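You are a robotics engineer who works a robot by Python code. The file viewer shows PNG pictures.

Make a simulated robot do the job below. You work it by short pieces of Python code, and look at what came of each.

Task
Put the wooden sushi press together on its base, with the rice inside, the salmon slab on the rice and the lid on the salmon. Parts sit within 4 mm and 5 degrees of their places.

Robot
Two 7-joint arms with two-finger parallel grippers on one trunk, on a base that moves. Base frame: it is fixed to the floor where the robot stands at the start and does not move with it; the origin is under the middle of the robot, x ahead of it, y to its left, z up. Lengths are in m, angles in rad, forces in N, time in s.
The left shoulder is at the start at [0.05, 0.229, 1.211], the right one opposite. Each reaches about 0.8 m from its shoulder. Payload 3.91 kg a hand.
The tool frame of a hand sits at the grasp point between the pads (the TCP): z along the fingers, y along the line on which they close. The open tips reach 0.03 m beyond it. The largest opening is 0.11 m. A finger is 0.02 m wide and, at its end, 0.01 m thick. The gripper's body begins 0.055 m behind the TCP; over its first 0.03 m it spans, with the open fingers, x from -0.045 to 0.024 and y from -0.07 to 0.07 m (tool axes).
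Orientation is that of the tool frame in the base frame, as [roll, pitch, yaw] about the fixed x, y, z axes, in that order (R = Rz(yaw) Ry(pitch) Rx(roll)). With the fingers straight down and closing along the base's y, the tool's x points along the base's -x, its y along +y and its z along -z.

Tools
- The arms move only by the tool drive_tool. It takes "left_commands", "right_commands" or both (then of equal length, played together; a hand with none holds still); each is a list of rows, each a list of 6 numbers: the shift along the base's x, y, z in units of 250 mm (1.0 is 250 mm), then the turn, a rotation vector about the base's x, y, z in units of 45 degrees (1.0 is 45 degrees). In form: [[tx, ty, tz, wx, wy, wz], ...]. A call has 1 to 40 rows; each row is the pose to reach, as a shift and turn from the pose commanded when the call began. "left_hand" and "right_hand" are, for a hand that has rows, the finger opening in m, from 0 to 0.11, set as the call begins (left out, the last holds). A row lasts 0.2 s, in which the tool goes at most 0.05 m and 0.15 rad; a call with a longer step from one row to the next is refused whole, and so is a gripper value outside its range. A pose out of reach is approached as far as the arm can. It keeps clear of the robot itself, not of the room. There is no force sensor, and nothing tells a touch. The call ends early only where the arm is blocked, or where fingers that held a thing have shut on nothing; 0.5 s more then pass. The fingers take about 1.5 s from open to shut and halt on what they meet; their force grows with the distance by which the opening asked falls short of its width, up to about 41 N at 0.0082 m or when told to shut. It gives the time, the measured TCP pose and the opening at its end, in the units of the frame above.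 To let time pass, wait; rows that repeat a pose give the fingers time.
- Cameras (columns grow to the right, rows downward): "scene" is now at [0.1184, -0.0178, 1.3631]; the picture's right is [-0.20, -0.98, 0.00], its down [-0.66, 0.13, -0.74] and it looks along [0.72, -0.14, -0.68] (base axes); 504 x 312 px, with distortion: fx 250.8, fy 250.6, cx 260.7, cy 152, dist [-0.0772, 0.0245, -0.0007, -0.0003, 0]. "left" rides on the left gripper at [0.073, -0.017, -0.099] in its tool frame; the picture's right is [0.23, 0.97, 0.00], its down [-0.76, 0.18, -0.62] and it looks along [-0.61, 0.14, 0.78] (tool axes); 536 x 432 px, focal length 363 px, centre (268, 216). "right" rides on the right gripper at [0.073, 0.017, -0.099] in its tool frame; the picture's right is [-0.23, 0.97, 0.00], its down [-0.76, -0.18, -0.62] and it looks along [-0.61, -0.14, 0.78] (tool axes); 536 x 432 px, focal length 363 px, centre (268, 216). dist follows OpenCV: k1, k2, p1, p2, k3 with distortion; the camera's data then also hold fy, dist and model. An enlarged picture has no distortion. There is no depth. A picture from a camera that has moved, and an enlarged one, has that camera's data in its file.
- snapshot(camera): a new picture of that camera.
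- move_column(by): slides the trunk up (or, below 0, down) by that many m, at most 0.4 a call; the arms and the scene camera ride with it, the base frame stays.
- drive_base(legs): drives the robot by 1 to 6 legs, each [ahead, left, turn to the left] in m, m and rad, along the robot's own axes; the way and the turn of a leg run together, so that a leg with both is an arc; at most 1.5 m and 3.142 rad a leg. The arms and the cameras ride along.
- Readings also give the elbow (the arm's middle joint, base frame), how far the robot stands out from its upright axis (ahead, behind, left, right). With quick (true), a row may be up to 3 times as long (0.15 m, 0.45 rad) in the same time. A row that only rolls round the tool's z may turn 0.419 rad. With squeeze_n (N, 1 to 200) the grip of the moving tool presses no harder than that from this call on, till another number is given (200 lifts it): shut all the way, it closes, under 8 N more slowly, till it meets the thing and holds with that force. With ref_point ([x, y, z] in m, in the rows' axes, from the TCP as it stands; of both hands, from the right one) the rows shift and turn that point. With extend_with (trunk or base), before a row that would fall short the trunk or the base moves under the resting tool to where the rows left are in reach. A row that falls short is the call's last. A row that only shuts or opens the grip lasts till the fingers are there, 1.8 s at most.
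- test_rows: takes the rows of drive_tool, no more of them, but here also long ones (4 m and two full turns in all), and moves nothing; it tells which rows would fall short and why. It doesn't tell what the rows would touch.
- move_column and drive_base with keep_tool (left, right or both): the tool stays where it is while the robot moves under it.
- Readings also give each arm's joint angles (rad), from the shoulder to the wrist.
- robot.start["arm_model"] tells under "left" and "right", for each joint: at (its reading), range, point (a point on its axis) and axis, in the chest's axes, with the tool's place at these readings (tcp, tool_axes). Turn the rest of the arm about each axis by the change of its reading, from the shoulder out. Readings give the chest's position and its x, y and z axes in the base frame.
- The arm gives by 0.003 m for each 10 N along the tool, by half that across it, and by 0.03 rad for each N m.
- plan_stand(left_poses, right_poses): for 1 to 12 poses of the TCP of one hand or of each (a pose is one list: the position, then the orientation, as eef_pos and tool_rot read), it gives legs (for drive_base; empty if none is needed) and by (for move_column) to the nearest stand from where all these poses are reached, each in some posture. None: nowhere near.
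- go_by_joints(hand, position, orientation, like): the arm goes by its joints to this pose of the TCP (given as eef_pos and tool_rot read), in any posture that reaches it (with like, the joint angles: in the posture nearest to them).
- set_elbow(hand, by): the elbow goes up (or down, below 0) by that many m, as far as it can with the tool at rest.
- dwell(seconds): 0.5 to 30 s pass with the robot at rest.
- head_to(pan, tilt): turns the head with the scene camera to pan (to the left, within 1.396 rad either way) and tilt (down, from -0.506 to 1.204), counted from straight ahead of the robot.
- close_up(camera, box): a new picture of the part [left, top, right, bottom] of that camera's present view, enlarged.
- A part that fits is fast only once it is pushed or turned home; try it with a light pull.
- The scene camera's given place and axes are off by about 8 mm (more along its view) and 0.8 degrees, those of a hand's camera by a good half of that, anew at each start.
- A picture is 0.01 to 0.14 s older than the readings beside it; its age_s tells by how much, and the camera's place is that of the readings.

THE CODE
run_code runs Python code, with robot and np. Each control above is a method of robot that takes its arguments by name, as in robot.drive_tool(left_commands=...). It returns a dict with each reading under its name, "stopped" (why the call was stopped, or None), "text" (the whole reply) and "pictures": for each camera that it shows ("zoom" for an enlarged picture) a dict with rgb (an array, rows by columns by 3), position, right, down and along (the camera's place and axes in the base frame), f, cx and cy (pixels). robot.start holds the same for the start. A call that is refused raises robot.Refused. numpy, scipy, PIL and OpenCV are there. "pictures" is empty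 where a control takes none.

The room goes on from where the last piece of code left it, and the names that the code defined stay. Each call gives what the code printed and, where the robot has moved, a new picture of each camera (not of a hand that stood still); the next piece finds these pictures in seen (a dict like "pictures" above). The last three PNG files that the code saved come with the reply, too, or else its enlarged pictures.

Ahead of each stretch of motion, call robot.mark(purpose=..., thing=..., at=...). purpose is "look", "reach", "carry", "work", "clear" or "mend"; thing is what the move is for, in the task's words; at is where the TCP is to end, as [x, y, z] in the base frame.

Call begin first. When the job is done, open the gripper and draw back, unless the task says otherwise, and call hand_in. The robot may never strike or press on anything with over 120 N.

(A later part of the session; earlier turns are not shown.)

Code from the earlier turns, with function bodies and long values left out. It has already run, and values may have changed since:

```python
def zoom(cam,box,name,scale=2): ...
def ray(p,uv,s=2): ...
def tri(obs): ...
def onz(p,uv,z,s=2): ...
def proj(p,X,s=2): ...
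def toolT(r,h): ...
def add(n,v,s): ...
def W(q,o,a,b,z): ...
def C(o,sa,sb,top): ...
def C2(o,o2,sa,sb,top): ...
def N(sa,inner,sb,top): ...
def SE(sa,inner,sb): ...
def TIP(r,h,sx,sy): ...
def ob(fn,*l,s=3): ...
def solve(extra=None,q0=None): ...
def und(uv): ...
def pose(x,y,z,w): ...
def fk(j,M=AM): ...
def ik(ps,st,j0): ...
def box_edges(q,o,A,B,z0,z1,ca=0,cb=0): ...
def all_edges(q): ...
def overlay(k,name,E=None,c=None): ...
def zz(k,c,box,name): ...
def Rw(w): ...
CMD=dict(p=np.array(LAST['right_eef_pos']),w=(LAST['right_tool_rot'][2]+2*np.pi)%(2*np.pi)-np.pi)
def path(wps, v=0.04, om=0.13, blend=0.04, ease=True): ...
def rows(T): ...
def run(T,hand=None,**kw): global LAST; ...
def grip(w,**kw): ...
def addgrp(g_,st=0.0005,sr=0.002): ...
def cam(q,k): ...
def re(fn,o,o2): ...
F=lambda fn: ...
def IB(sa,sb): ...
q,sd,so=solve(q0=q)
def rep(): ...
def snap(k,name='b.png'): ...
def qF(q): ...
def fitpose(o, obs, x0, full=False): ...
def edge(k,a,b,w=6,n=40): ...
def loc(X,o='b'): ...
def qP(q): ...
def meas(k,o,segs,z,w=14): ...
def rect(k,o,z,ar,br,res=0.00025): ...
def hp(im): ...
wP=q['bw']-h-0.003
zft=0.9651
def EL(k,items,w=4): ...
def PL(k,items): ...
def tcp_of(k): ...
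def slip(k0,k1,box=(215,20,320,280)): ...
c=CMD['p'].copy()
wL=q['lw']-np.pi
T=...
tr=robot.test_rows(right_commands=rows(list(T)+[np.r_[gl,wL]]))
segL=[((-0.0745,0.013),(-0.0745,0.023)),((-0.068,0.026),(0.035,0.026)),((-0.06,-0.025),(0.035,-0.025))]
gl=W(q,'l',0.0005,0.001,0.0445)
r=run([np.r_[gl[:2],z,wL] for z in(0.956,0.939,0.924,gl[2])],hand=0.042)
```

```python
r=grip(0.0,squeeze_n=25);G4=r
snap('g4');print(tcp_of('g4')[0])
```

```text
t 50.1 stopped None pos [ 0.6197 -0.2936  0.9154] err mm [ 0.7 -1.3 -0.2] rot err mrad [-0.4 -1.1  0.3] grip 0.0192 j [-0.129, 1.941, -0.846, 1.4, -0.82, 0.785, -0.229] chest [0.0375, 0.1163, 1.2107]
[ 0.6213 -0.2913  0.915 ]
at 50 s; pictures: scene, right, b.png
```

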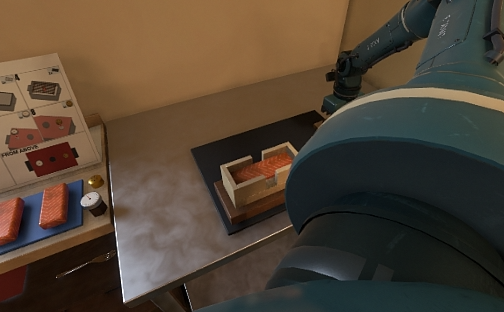

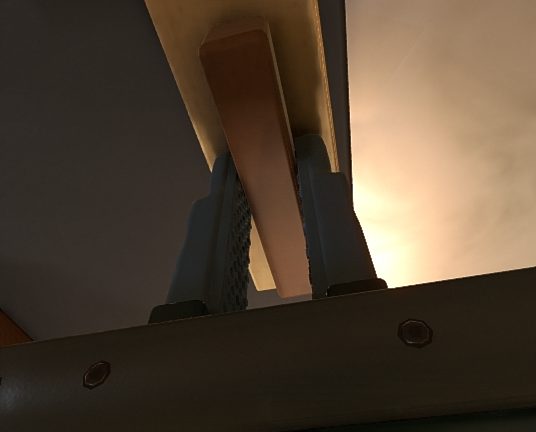

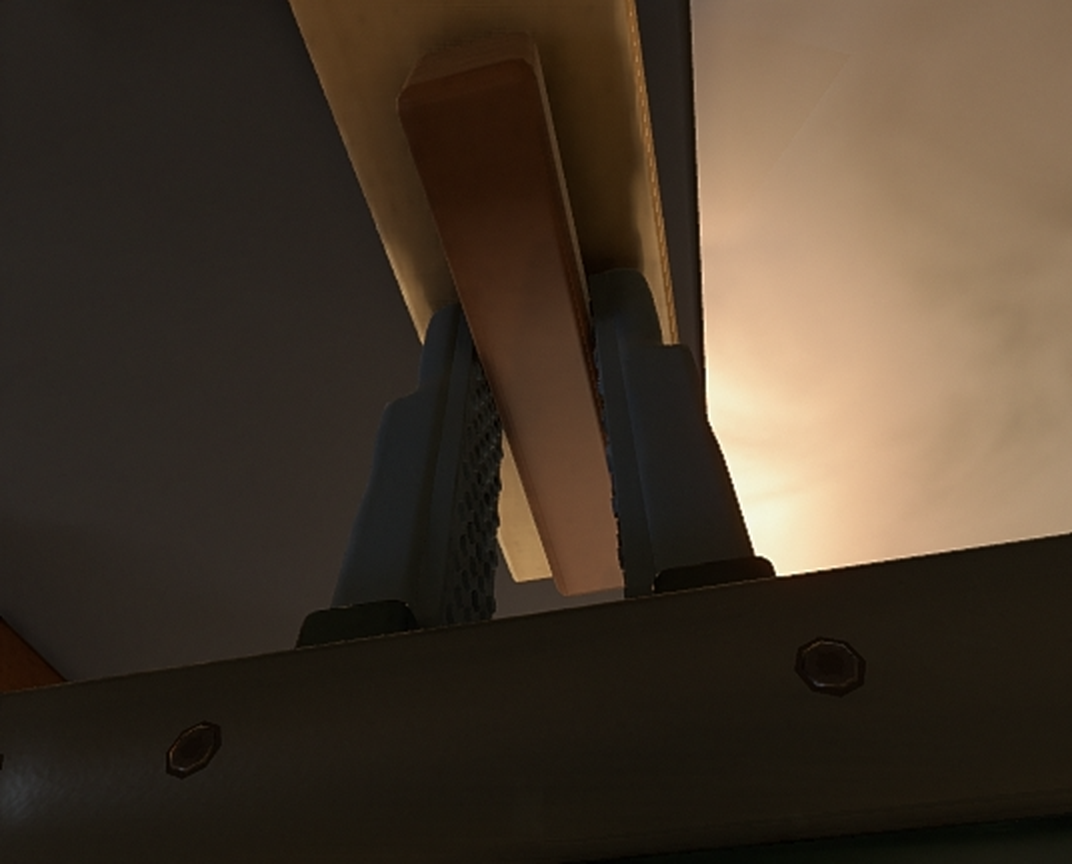

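```python
c=CMD['p'].copy();d=np.array([0.4980,-0.0202]);zL=0.9152+0.0685+0.0095
robot.mark(purpose='carry',thing='lid',at=[float(d[0]),float(d[1]),zL])
T=path([(c[0],c[1],0.96,wL),(0.585,-0.215,1.032,wL+0.42),(d[0],d[1],1.032,wP),(d[0],d[1],1.015,wP)],v=0.032,om=0.135,blend=0.03)
print(T.round(3))
tr=robot.test_rows(right_commands=rows(T));assert 'every row' in tr['text']
r=run(T)
snap('c9');zz('s19','scene',[215,130,300,200],'c.png');print(tcp_of('c9')[0])
```

```text
[[ 0.619 -0.292  0.931 -2.945]
 [ 0.617 -0.287  0.96  -2.916]
 [ 0.609 -0.269  0.982 -2.817]
 [ 0.599 -0.248  1.001 -2.703]
 [ 0.59  -0.226  1.02  -2.587]
 [ 0.58  -0.204  1.03  -2.46 ]
 [ 0.57  -0.181  1.032 -2.333]
 [ 0.56  -0.158  1.032 -2.206]
 [ 0.55  -0.136  1.032 -2.08 ]
 [ 0.54  -0.114  1.032 -1.953]
 [ 0.53  -0.091  1.032 -1.826]
 [ 0.52  -0.069  1.032 -1.699]
 [ 0.51  -0.046  1.032 -1.573]
 [ 0.5   -0.024  1.028 -1.446]
 [ 0.498 -0.02   1.015 -1.427]]
t 53.5 stopped None pos [ 0.4961 -0.0197  1.0156] err mm [-1.9  0.5  0.6] rot err mrad [ 2.4 -2.3  1.5] grip 0.0193 j [-0.117, 2.262, -0.291, 2.295, -1.223, 0.836, -0.581] chest [0.0378, 0.1162, 1.2106]
c.png {'position': array([0.1461, 0.1035, 1.3599]), 'right': array([-0.3328, -0.943 ,  0.    ]), 'down': array([-0.6639,  0.2343, -0.7101]), 'along': array([ 0.6696, -0.2364, -0.7041]), 'f': 1113.6, 'cx': 266.2, 'cy': 97.8, 'age_s': 0.124} (313, 504, 3)
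[ 0.4966 -0.0192  1.0159]
at 53 s; pictures: scene, right, b.png, c.png
```

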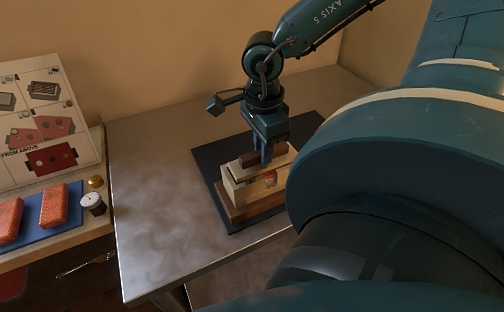

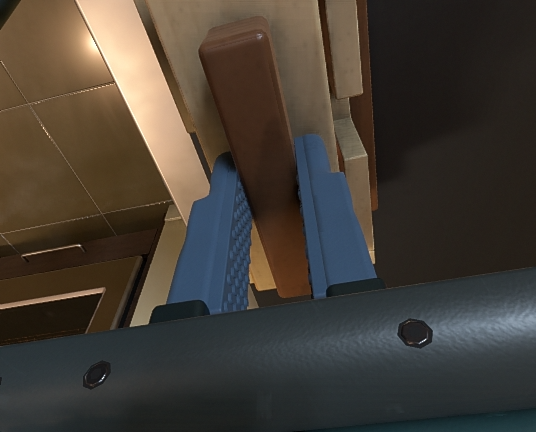

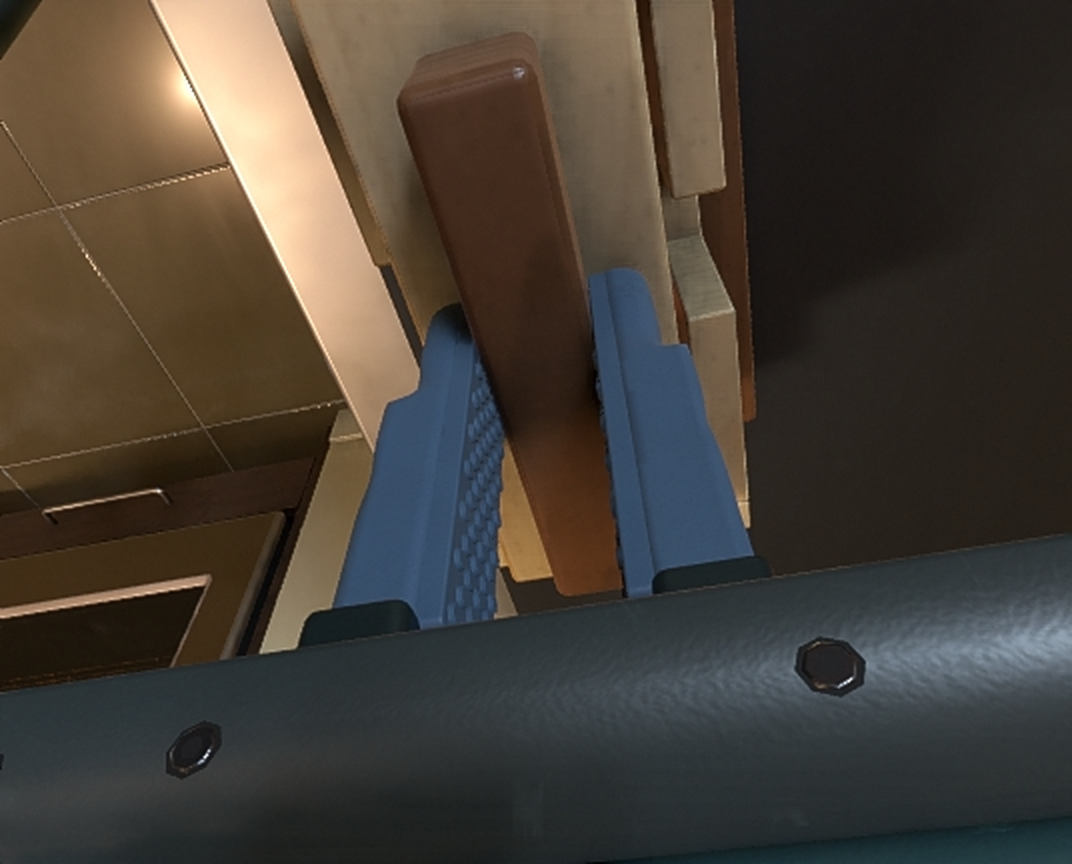

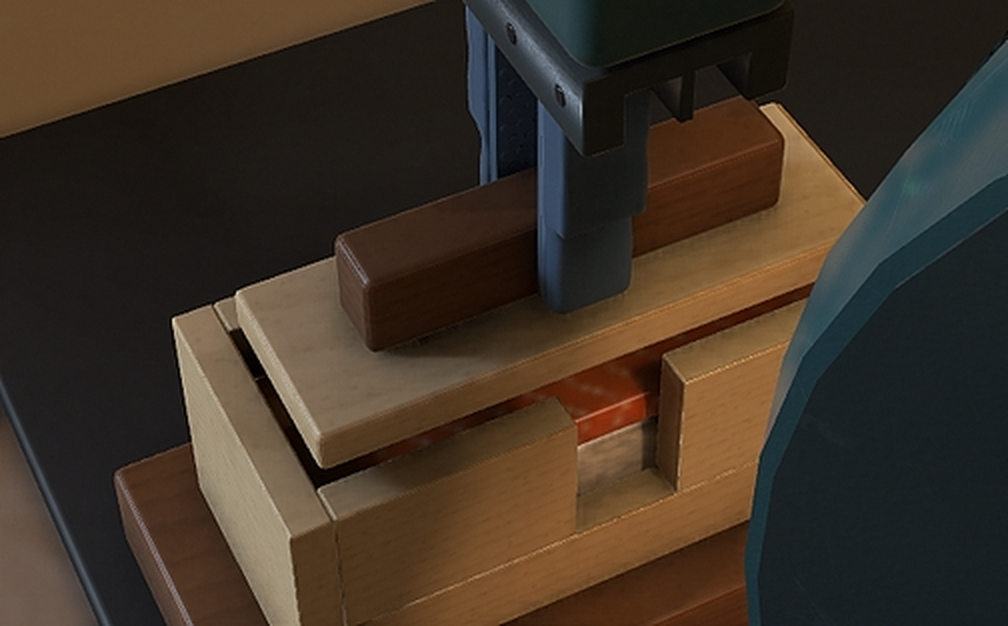

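```python
zlb=0.8709+(1.0159-0.915);zlt=zlb+0.0107
EL('c9',[('fr near out',(266,0),(373,260),zft),('fr far out',(712,0),(725,182),zft),('fr far out',(735,315),(748,495),zft),('l near',(289,0),(418,335),zlt-0.0005),('l far',(635,0),(676,335),zlt-0.0005),('l end',(516,582),(550,578),zlt-0.0005)],w=3)
PL('c9',[('fr fr',(751,527),zft),('notch far',(726,188),zft),('notch near',(376,267),zft),('notch far2',(735,310),zft),('seam',(748,500),zft)])
EL('s19',[('l far top',(240,291),(332,258),zlt-0.0003),('l near bot',(332,466),(810,283),zlb+0.0003),('l left bot',(240,328),(318,463),zlb+0.0005),('l right top',(778,110),(858,200),zlt-0.0005),('fr left in top',(215,315),(315,487),zft),('fr near in top',(325,487),(555,397),zft)],w=3)
```

```text
c9 fr near out [266.4  -0.2] [372.2 260.3] [-36.1  65.9] [-36.   16.1]
c9 fr far out [712.6  -0. ] [725.7 181.9] [39.  48.1] [39.  15.6]
c9 fr far out [735.3 315. ] [748.7 495. ] [ 38.9 -15.4] [ 39.  -72.9]
c9 l near [289.2  -0.1] [418.4 334.8] [-26.9  66. ] [-27.1   5.4]
c9 l far [635.2  -0. ] [678.3 334.7] [24.5 53.9] [24.4 -6.8]
c9 l end [516.  582.2] [549.9 577.1] [-26.8 -73.8] [-17.4 -73.9]
c9 fr fr [ 39.  -85.7]
c9 notch far [38.9 14.4]
c9 notch near [-35.8  14.5]
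c9 notch far2 [ 38.9 -14.1]
c9 seam [ 38.7 -74.8]
s19 l far top [239.4 289.4] [331.6 257. ] [23.7 72. ] [23.7 48.4]
s19 l near bot [332.4 467. ] [810.1 283.4] [-27.8  71. ] [-28. -55.]
s19 l left bot [240.8 327.5] [316.9 463.6] [21.1 73.7] [-25.5  73.8]
s19 l right top [778.9 109.2] [858.4 199.6] [ 20.6 -75. ] [-16.8 -75. ]
s19 fr left in top [217.  313.9] [313.7 487.7] [34.4 75.4] [-26.   75.3]
s19 fr near in top [324.3 485.2] [554.6 396. ] [-26.4  72.9] [-26.4  14.1]
at 53 s; pictures: none, as the robot has not moved
```

```python
c=CMD['p']+[0.0015,0.0002,0]
r=run([np.r_[c[:2],z,CMD['w']] for z in (1.013,1.011)])
snap('c10');zz('s20','scene',[215,130,300,200],'c.png');t_=tcp_of('c10')[0];print(t_)
zlb=0.8709+(t_[2]-0.915);zlt=zlb+0.0107
mf=meas('c10','b',[((-0.0372,0.06),(-0.0372,0.02)),((0.038,0.045),(0.038,0.018)),((0.038,-0.018),(0.038,-0.07)),((0.029,0.014),(0.036,0.014))],zft-q['zm'],w=7)
EL('c10',[('l near',(289,0),(418,335),zlt-0.0005),('l far',(635,0),(678,335),zlt-0.0005),('l end',(516,582),(550,577),zlt-0.0005)],w=2)
```

```text
t 54.1 stopped None pos [ 0.4978 -0.0201  1.0124] err mm [-1.7 -0.1  1.4] rot err mrad [ 2.1 -0.3 -0.5] grip 0.0193 j [-0.133, 2.255, -0.291, 2.285, -1.232, 0.831, -0.579] chest [0.0376, 0.1163, 1.2106]
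c.png {'position': array([0.1458, 0.1036, 1.3599]), 'right': array([-0.3328, -0.943 ,  0.    ]), 'down': array([-0.6638,  0.2342, -0.7103]), 'along': array([ 0.6698, -0.2364, -0.7039]), 'f': 1113.6, 'cx': 266.2, 'cy': 97.8, 'age_s': 0.11} (313, 504, 3)
[ 0.4982 -0.0213  1.0116]
[[255.0, 31.0], [347.0, 245.0]] [[-37.5, 60.0], [-37.5, 19.9]]
[[704.0, 12.0], [717.0, 168.0]] [[37.5, 45.1], [37.5, 18.1]]
[[730.0, 327.0], [744.0, 493.0]] [[37.5, -17.9], [37.5, -69.9]]
[[673.0, 199.0], [709.0, 191.0]] [[29.1, 13.0], [36.2, 12.5]]
c10 l near [289.   0.] [418.9 334.7] [-25.6  63.8] [-25.8   3.1]
c10 l far [634.8   0. ] [678.3 335. ] [25.7 51.5] [25.5 -9.3]
c10 l end [516.  582.2] [550.  577.1] [-25.8 -76.4] [-16.4 -76.5]
at 54 s; pictures: scene, right, b.png, c.png
```

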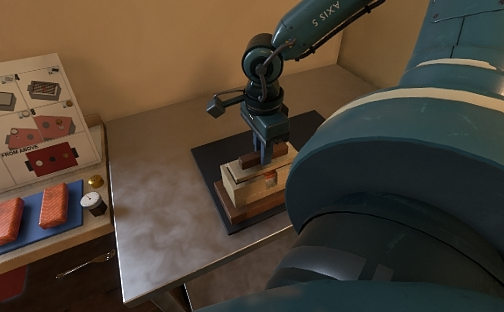

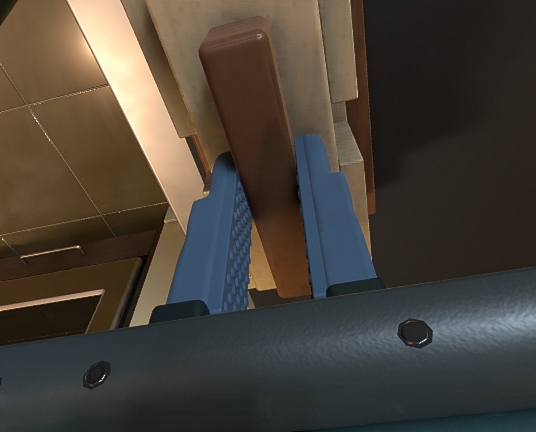

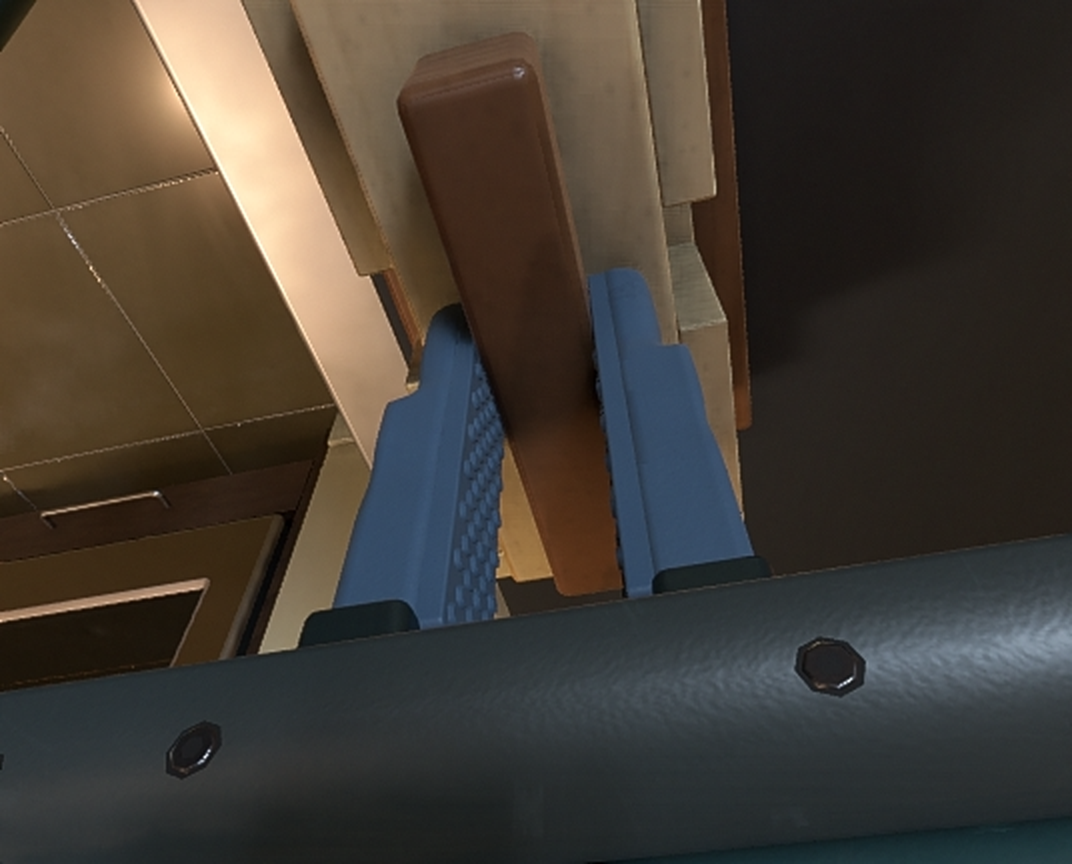

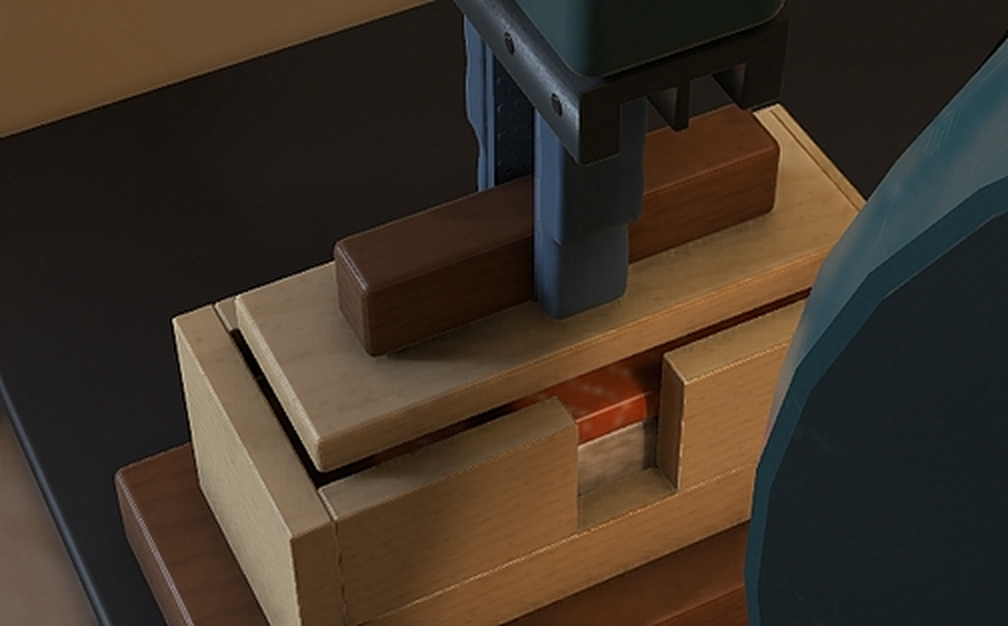

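```python
c=CMD['p']+[-0.0004,0.0001,0]
r=run([np.r_[c[:2],z,CMD['w']] for z in (1.008,1.004,0.999,0.995,0.9925)])
snap('c11');zz('s21','scene',[215,130,300,200],'c.png');print(tcp_of('c11')[0],slip('c10','c11'))
```

```text
t 55.4 stopped None pos [ 0.4975 -0.0192  0.9954] err mm [-1.6  0.7  2.9] rot err mrad [ 0.4 -2.6 -0.5] grip 0.0193 j [-0.204, 2.239, -0.278, 2.278, -1.292, 0.791, -0.539] chest [0.0366, 0.1159, 1.2112]
c.png {'position': array([0.145 , 0.1037, 1.3601]), 'right': array([-0.3328, -0.943 , -0.0001]), 'down': array([-0.6632,  0.2342, -0.7108]), 'along': array([ 0.6703, -0.2365, -0.7034]), 'f': 1113.6, 'cx': 266.2, 'cy': 97.8, 'age_s': 0.098} (313, 504, 3)
[ 0.4985 -0.0187  0.9961] [[-0.0887  0.0635]
 [-0.0076 -0.1003]]
at 55 s; pictures: scene, right, b.png, c.png
```

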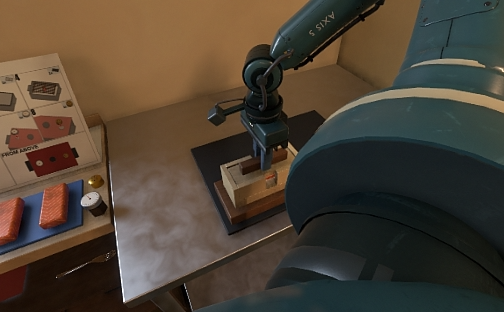

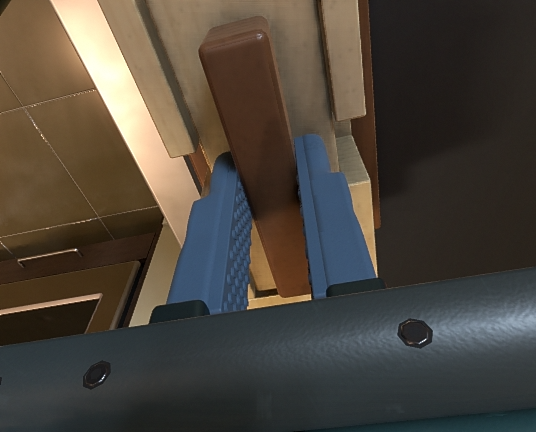

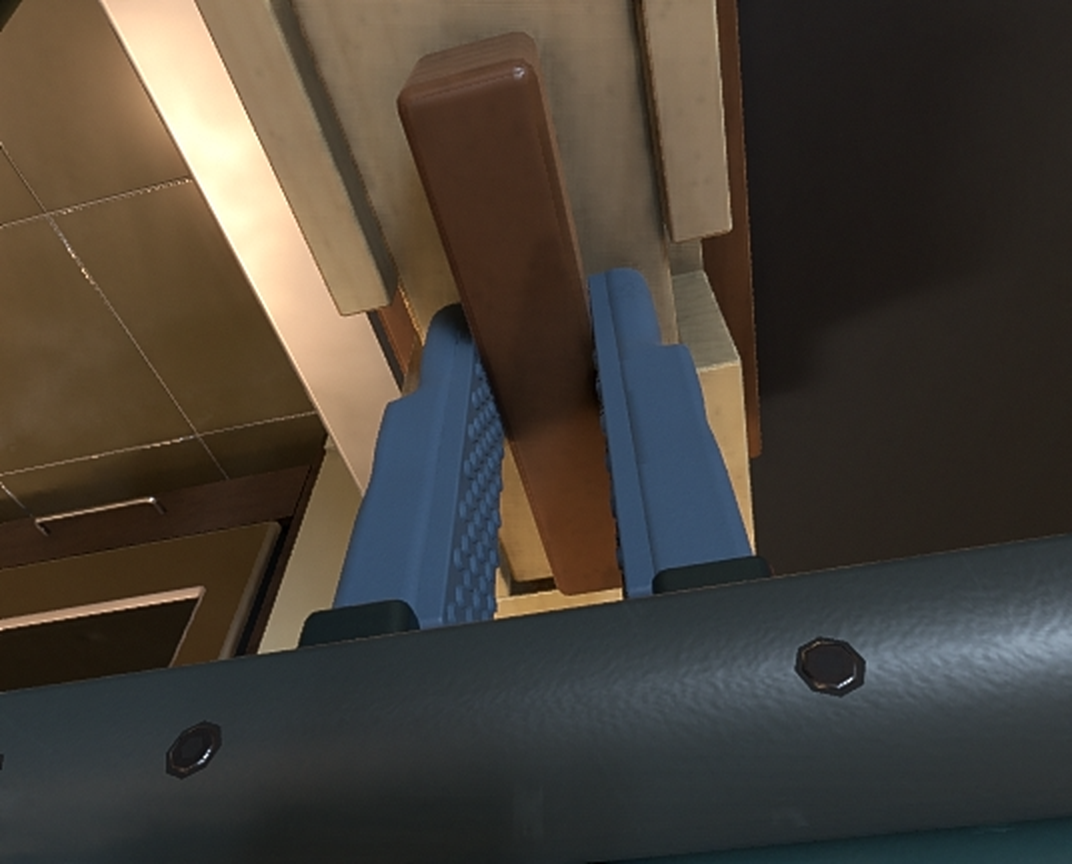

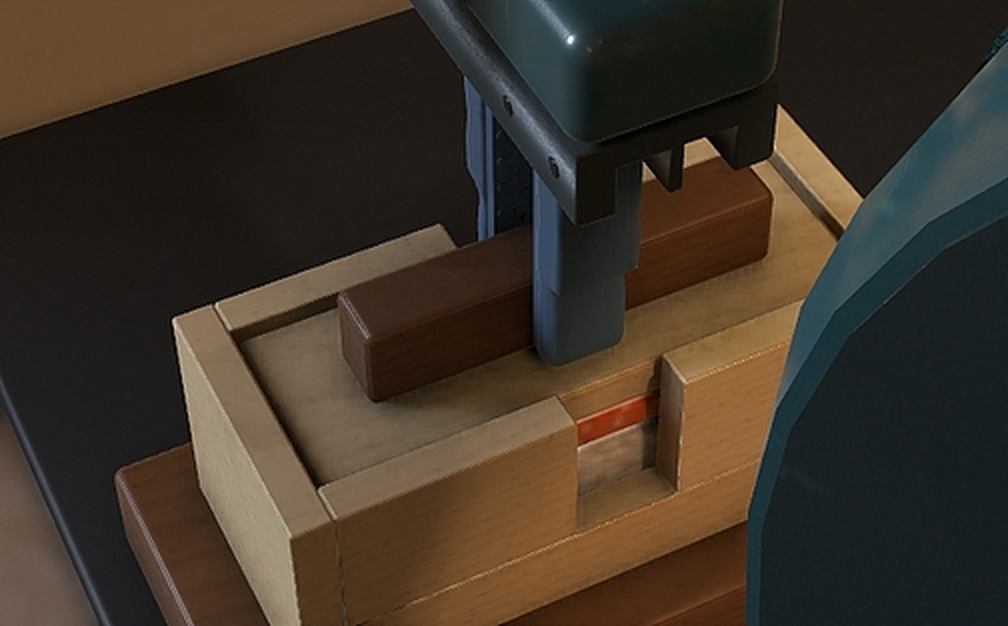

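```python
c=CMD['p'].copy();e_=[0.53,-0.06,1.13]
robot.mark(purpose='clear',thing='lid',at=e_)
r=run([np.r_[c[:2],0.9948,CMD['w']]]*3,hand=0.07)
assert r['right_grip_width']>0.028
T=path([(c[0],c[1],1.06,CMD['w']),(*e_,CMD['w'])],v=0.03,blend=0.025)
r=run(T)
snap('e1','a.png');zz('s22','scene',[215,135,300,225],'b.png')
overlay('s22','c.png',box_edges(q,'b',q['fA'],q['fB'],0.0293,0.0293+q['fH'])+box_edges(q,'b',q['bA'],q['bB'],0,0.029)+box_edges(q,'b',0.0195,q['hA'],0.0898,0.0898+q['hH']))
```

```text
t 56.2 stopped None pos [ 0.4984 -0.0194  0.9955] err mm [-0.7  0.5  0.7] rot err mrad [ 0.4 -2.6 -0.5] grip 0.0697 j [-0.204, 2.239, -0.278, 2.279, -1.293, 0.791, -0.536] chest [0.0381, 0.1165, 1.2102]
t 57.7 stopped None pos [ 0.5279 -0.0588  1.1282] err mm [-2.1  1.2 -1.8] rot err mrad [ 2.1 -0.3 -0.5] grip 0.0697 j [0.239, 2.318, -0.353, 2.108, -0.934, 1.203, -0.918] chest [0.0383, 0.118, 1.2107]
b.png {'position': array([0.1457, 0.1036, 1.3591]), 'right': array([-0.3328, -0.943 ,  0.    ]), 'down': array([-0.6637,  0.2342, -0.7104]), 'along': array([ 0.6699, -0.2364, -0.7038]), 'f': 863.7, 'cx': 263.0, 'cy': 58.5, 'age_s': 0.123} (313, 504, 3)
at 58 s; pictures: scene, right, a.png, b.png, c.png
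```

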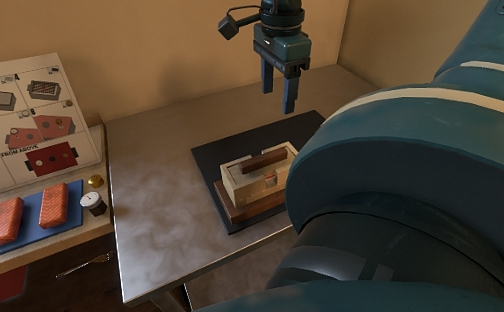

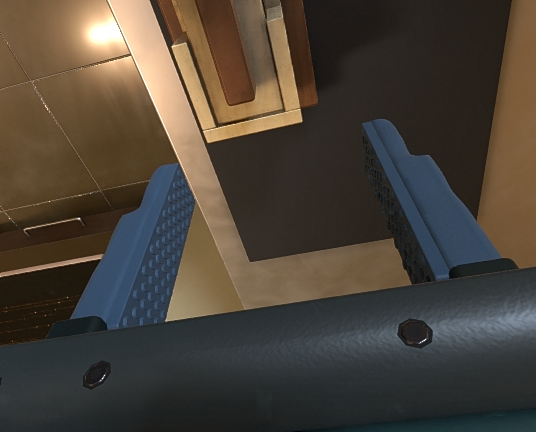

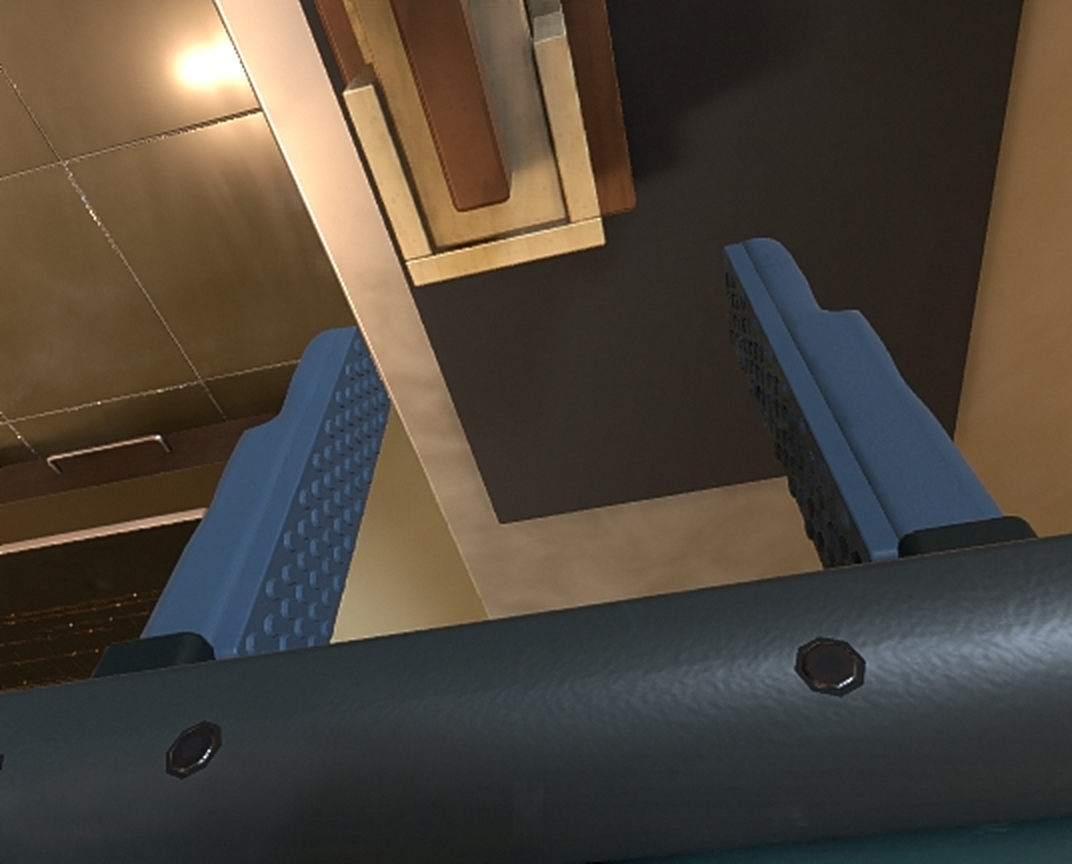

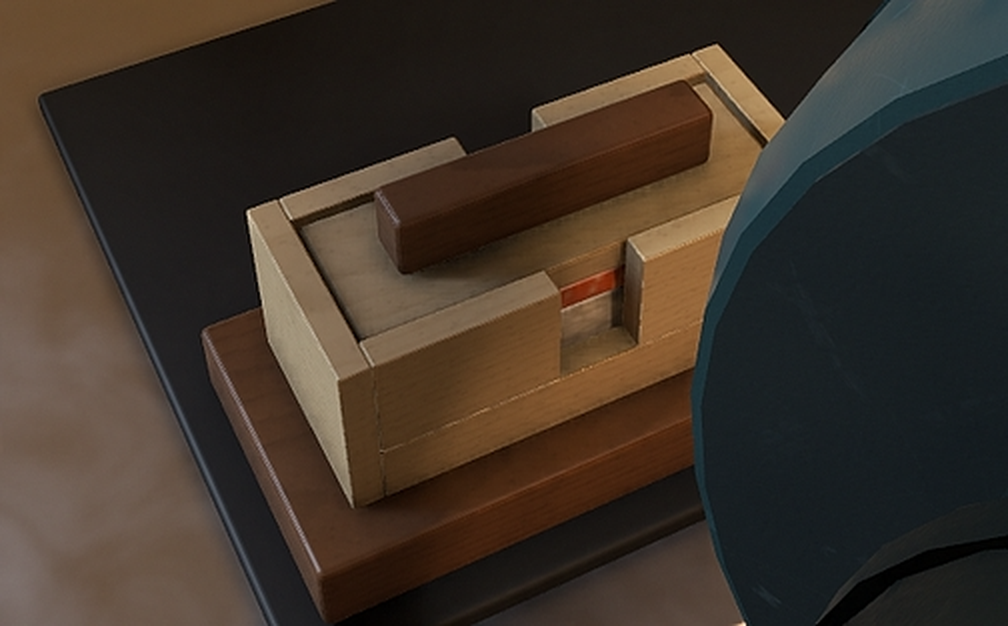

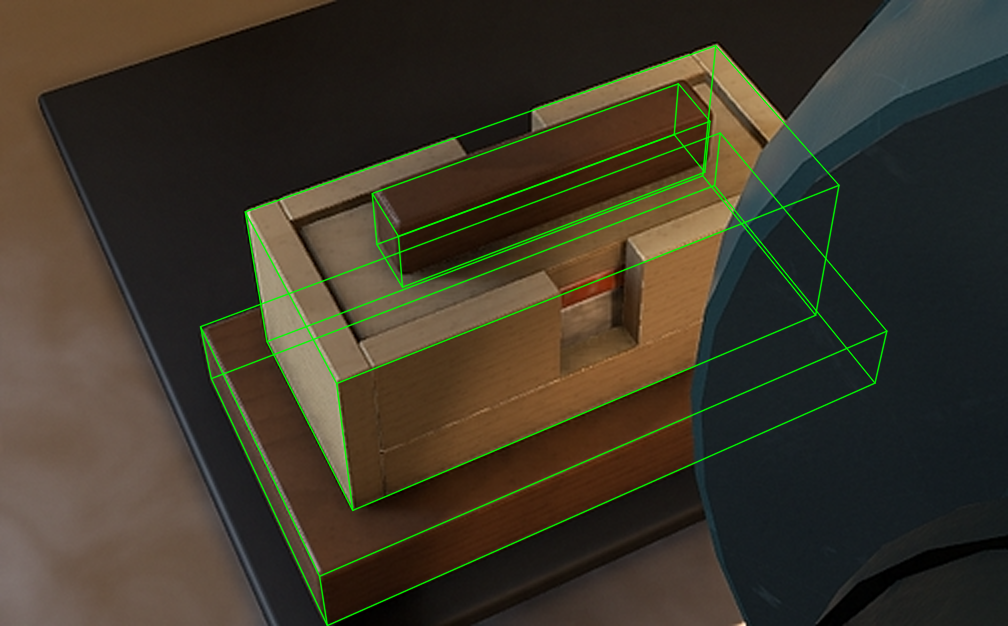

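Request:
hand_in()

```text
Handed in.
```

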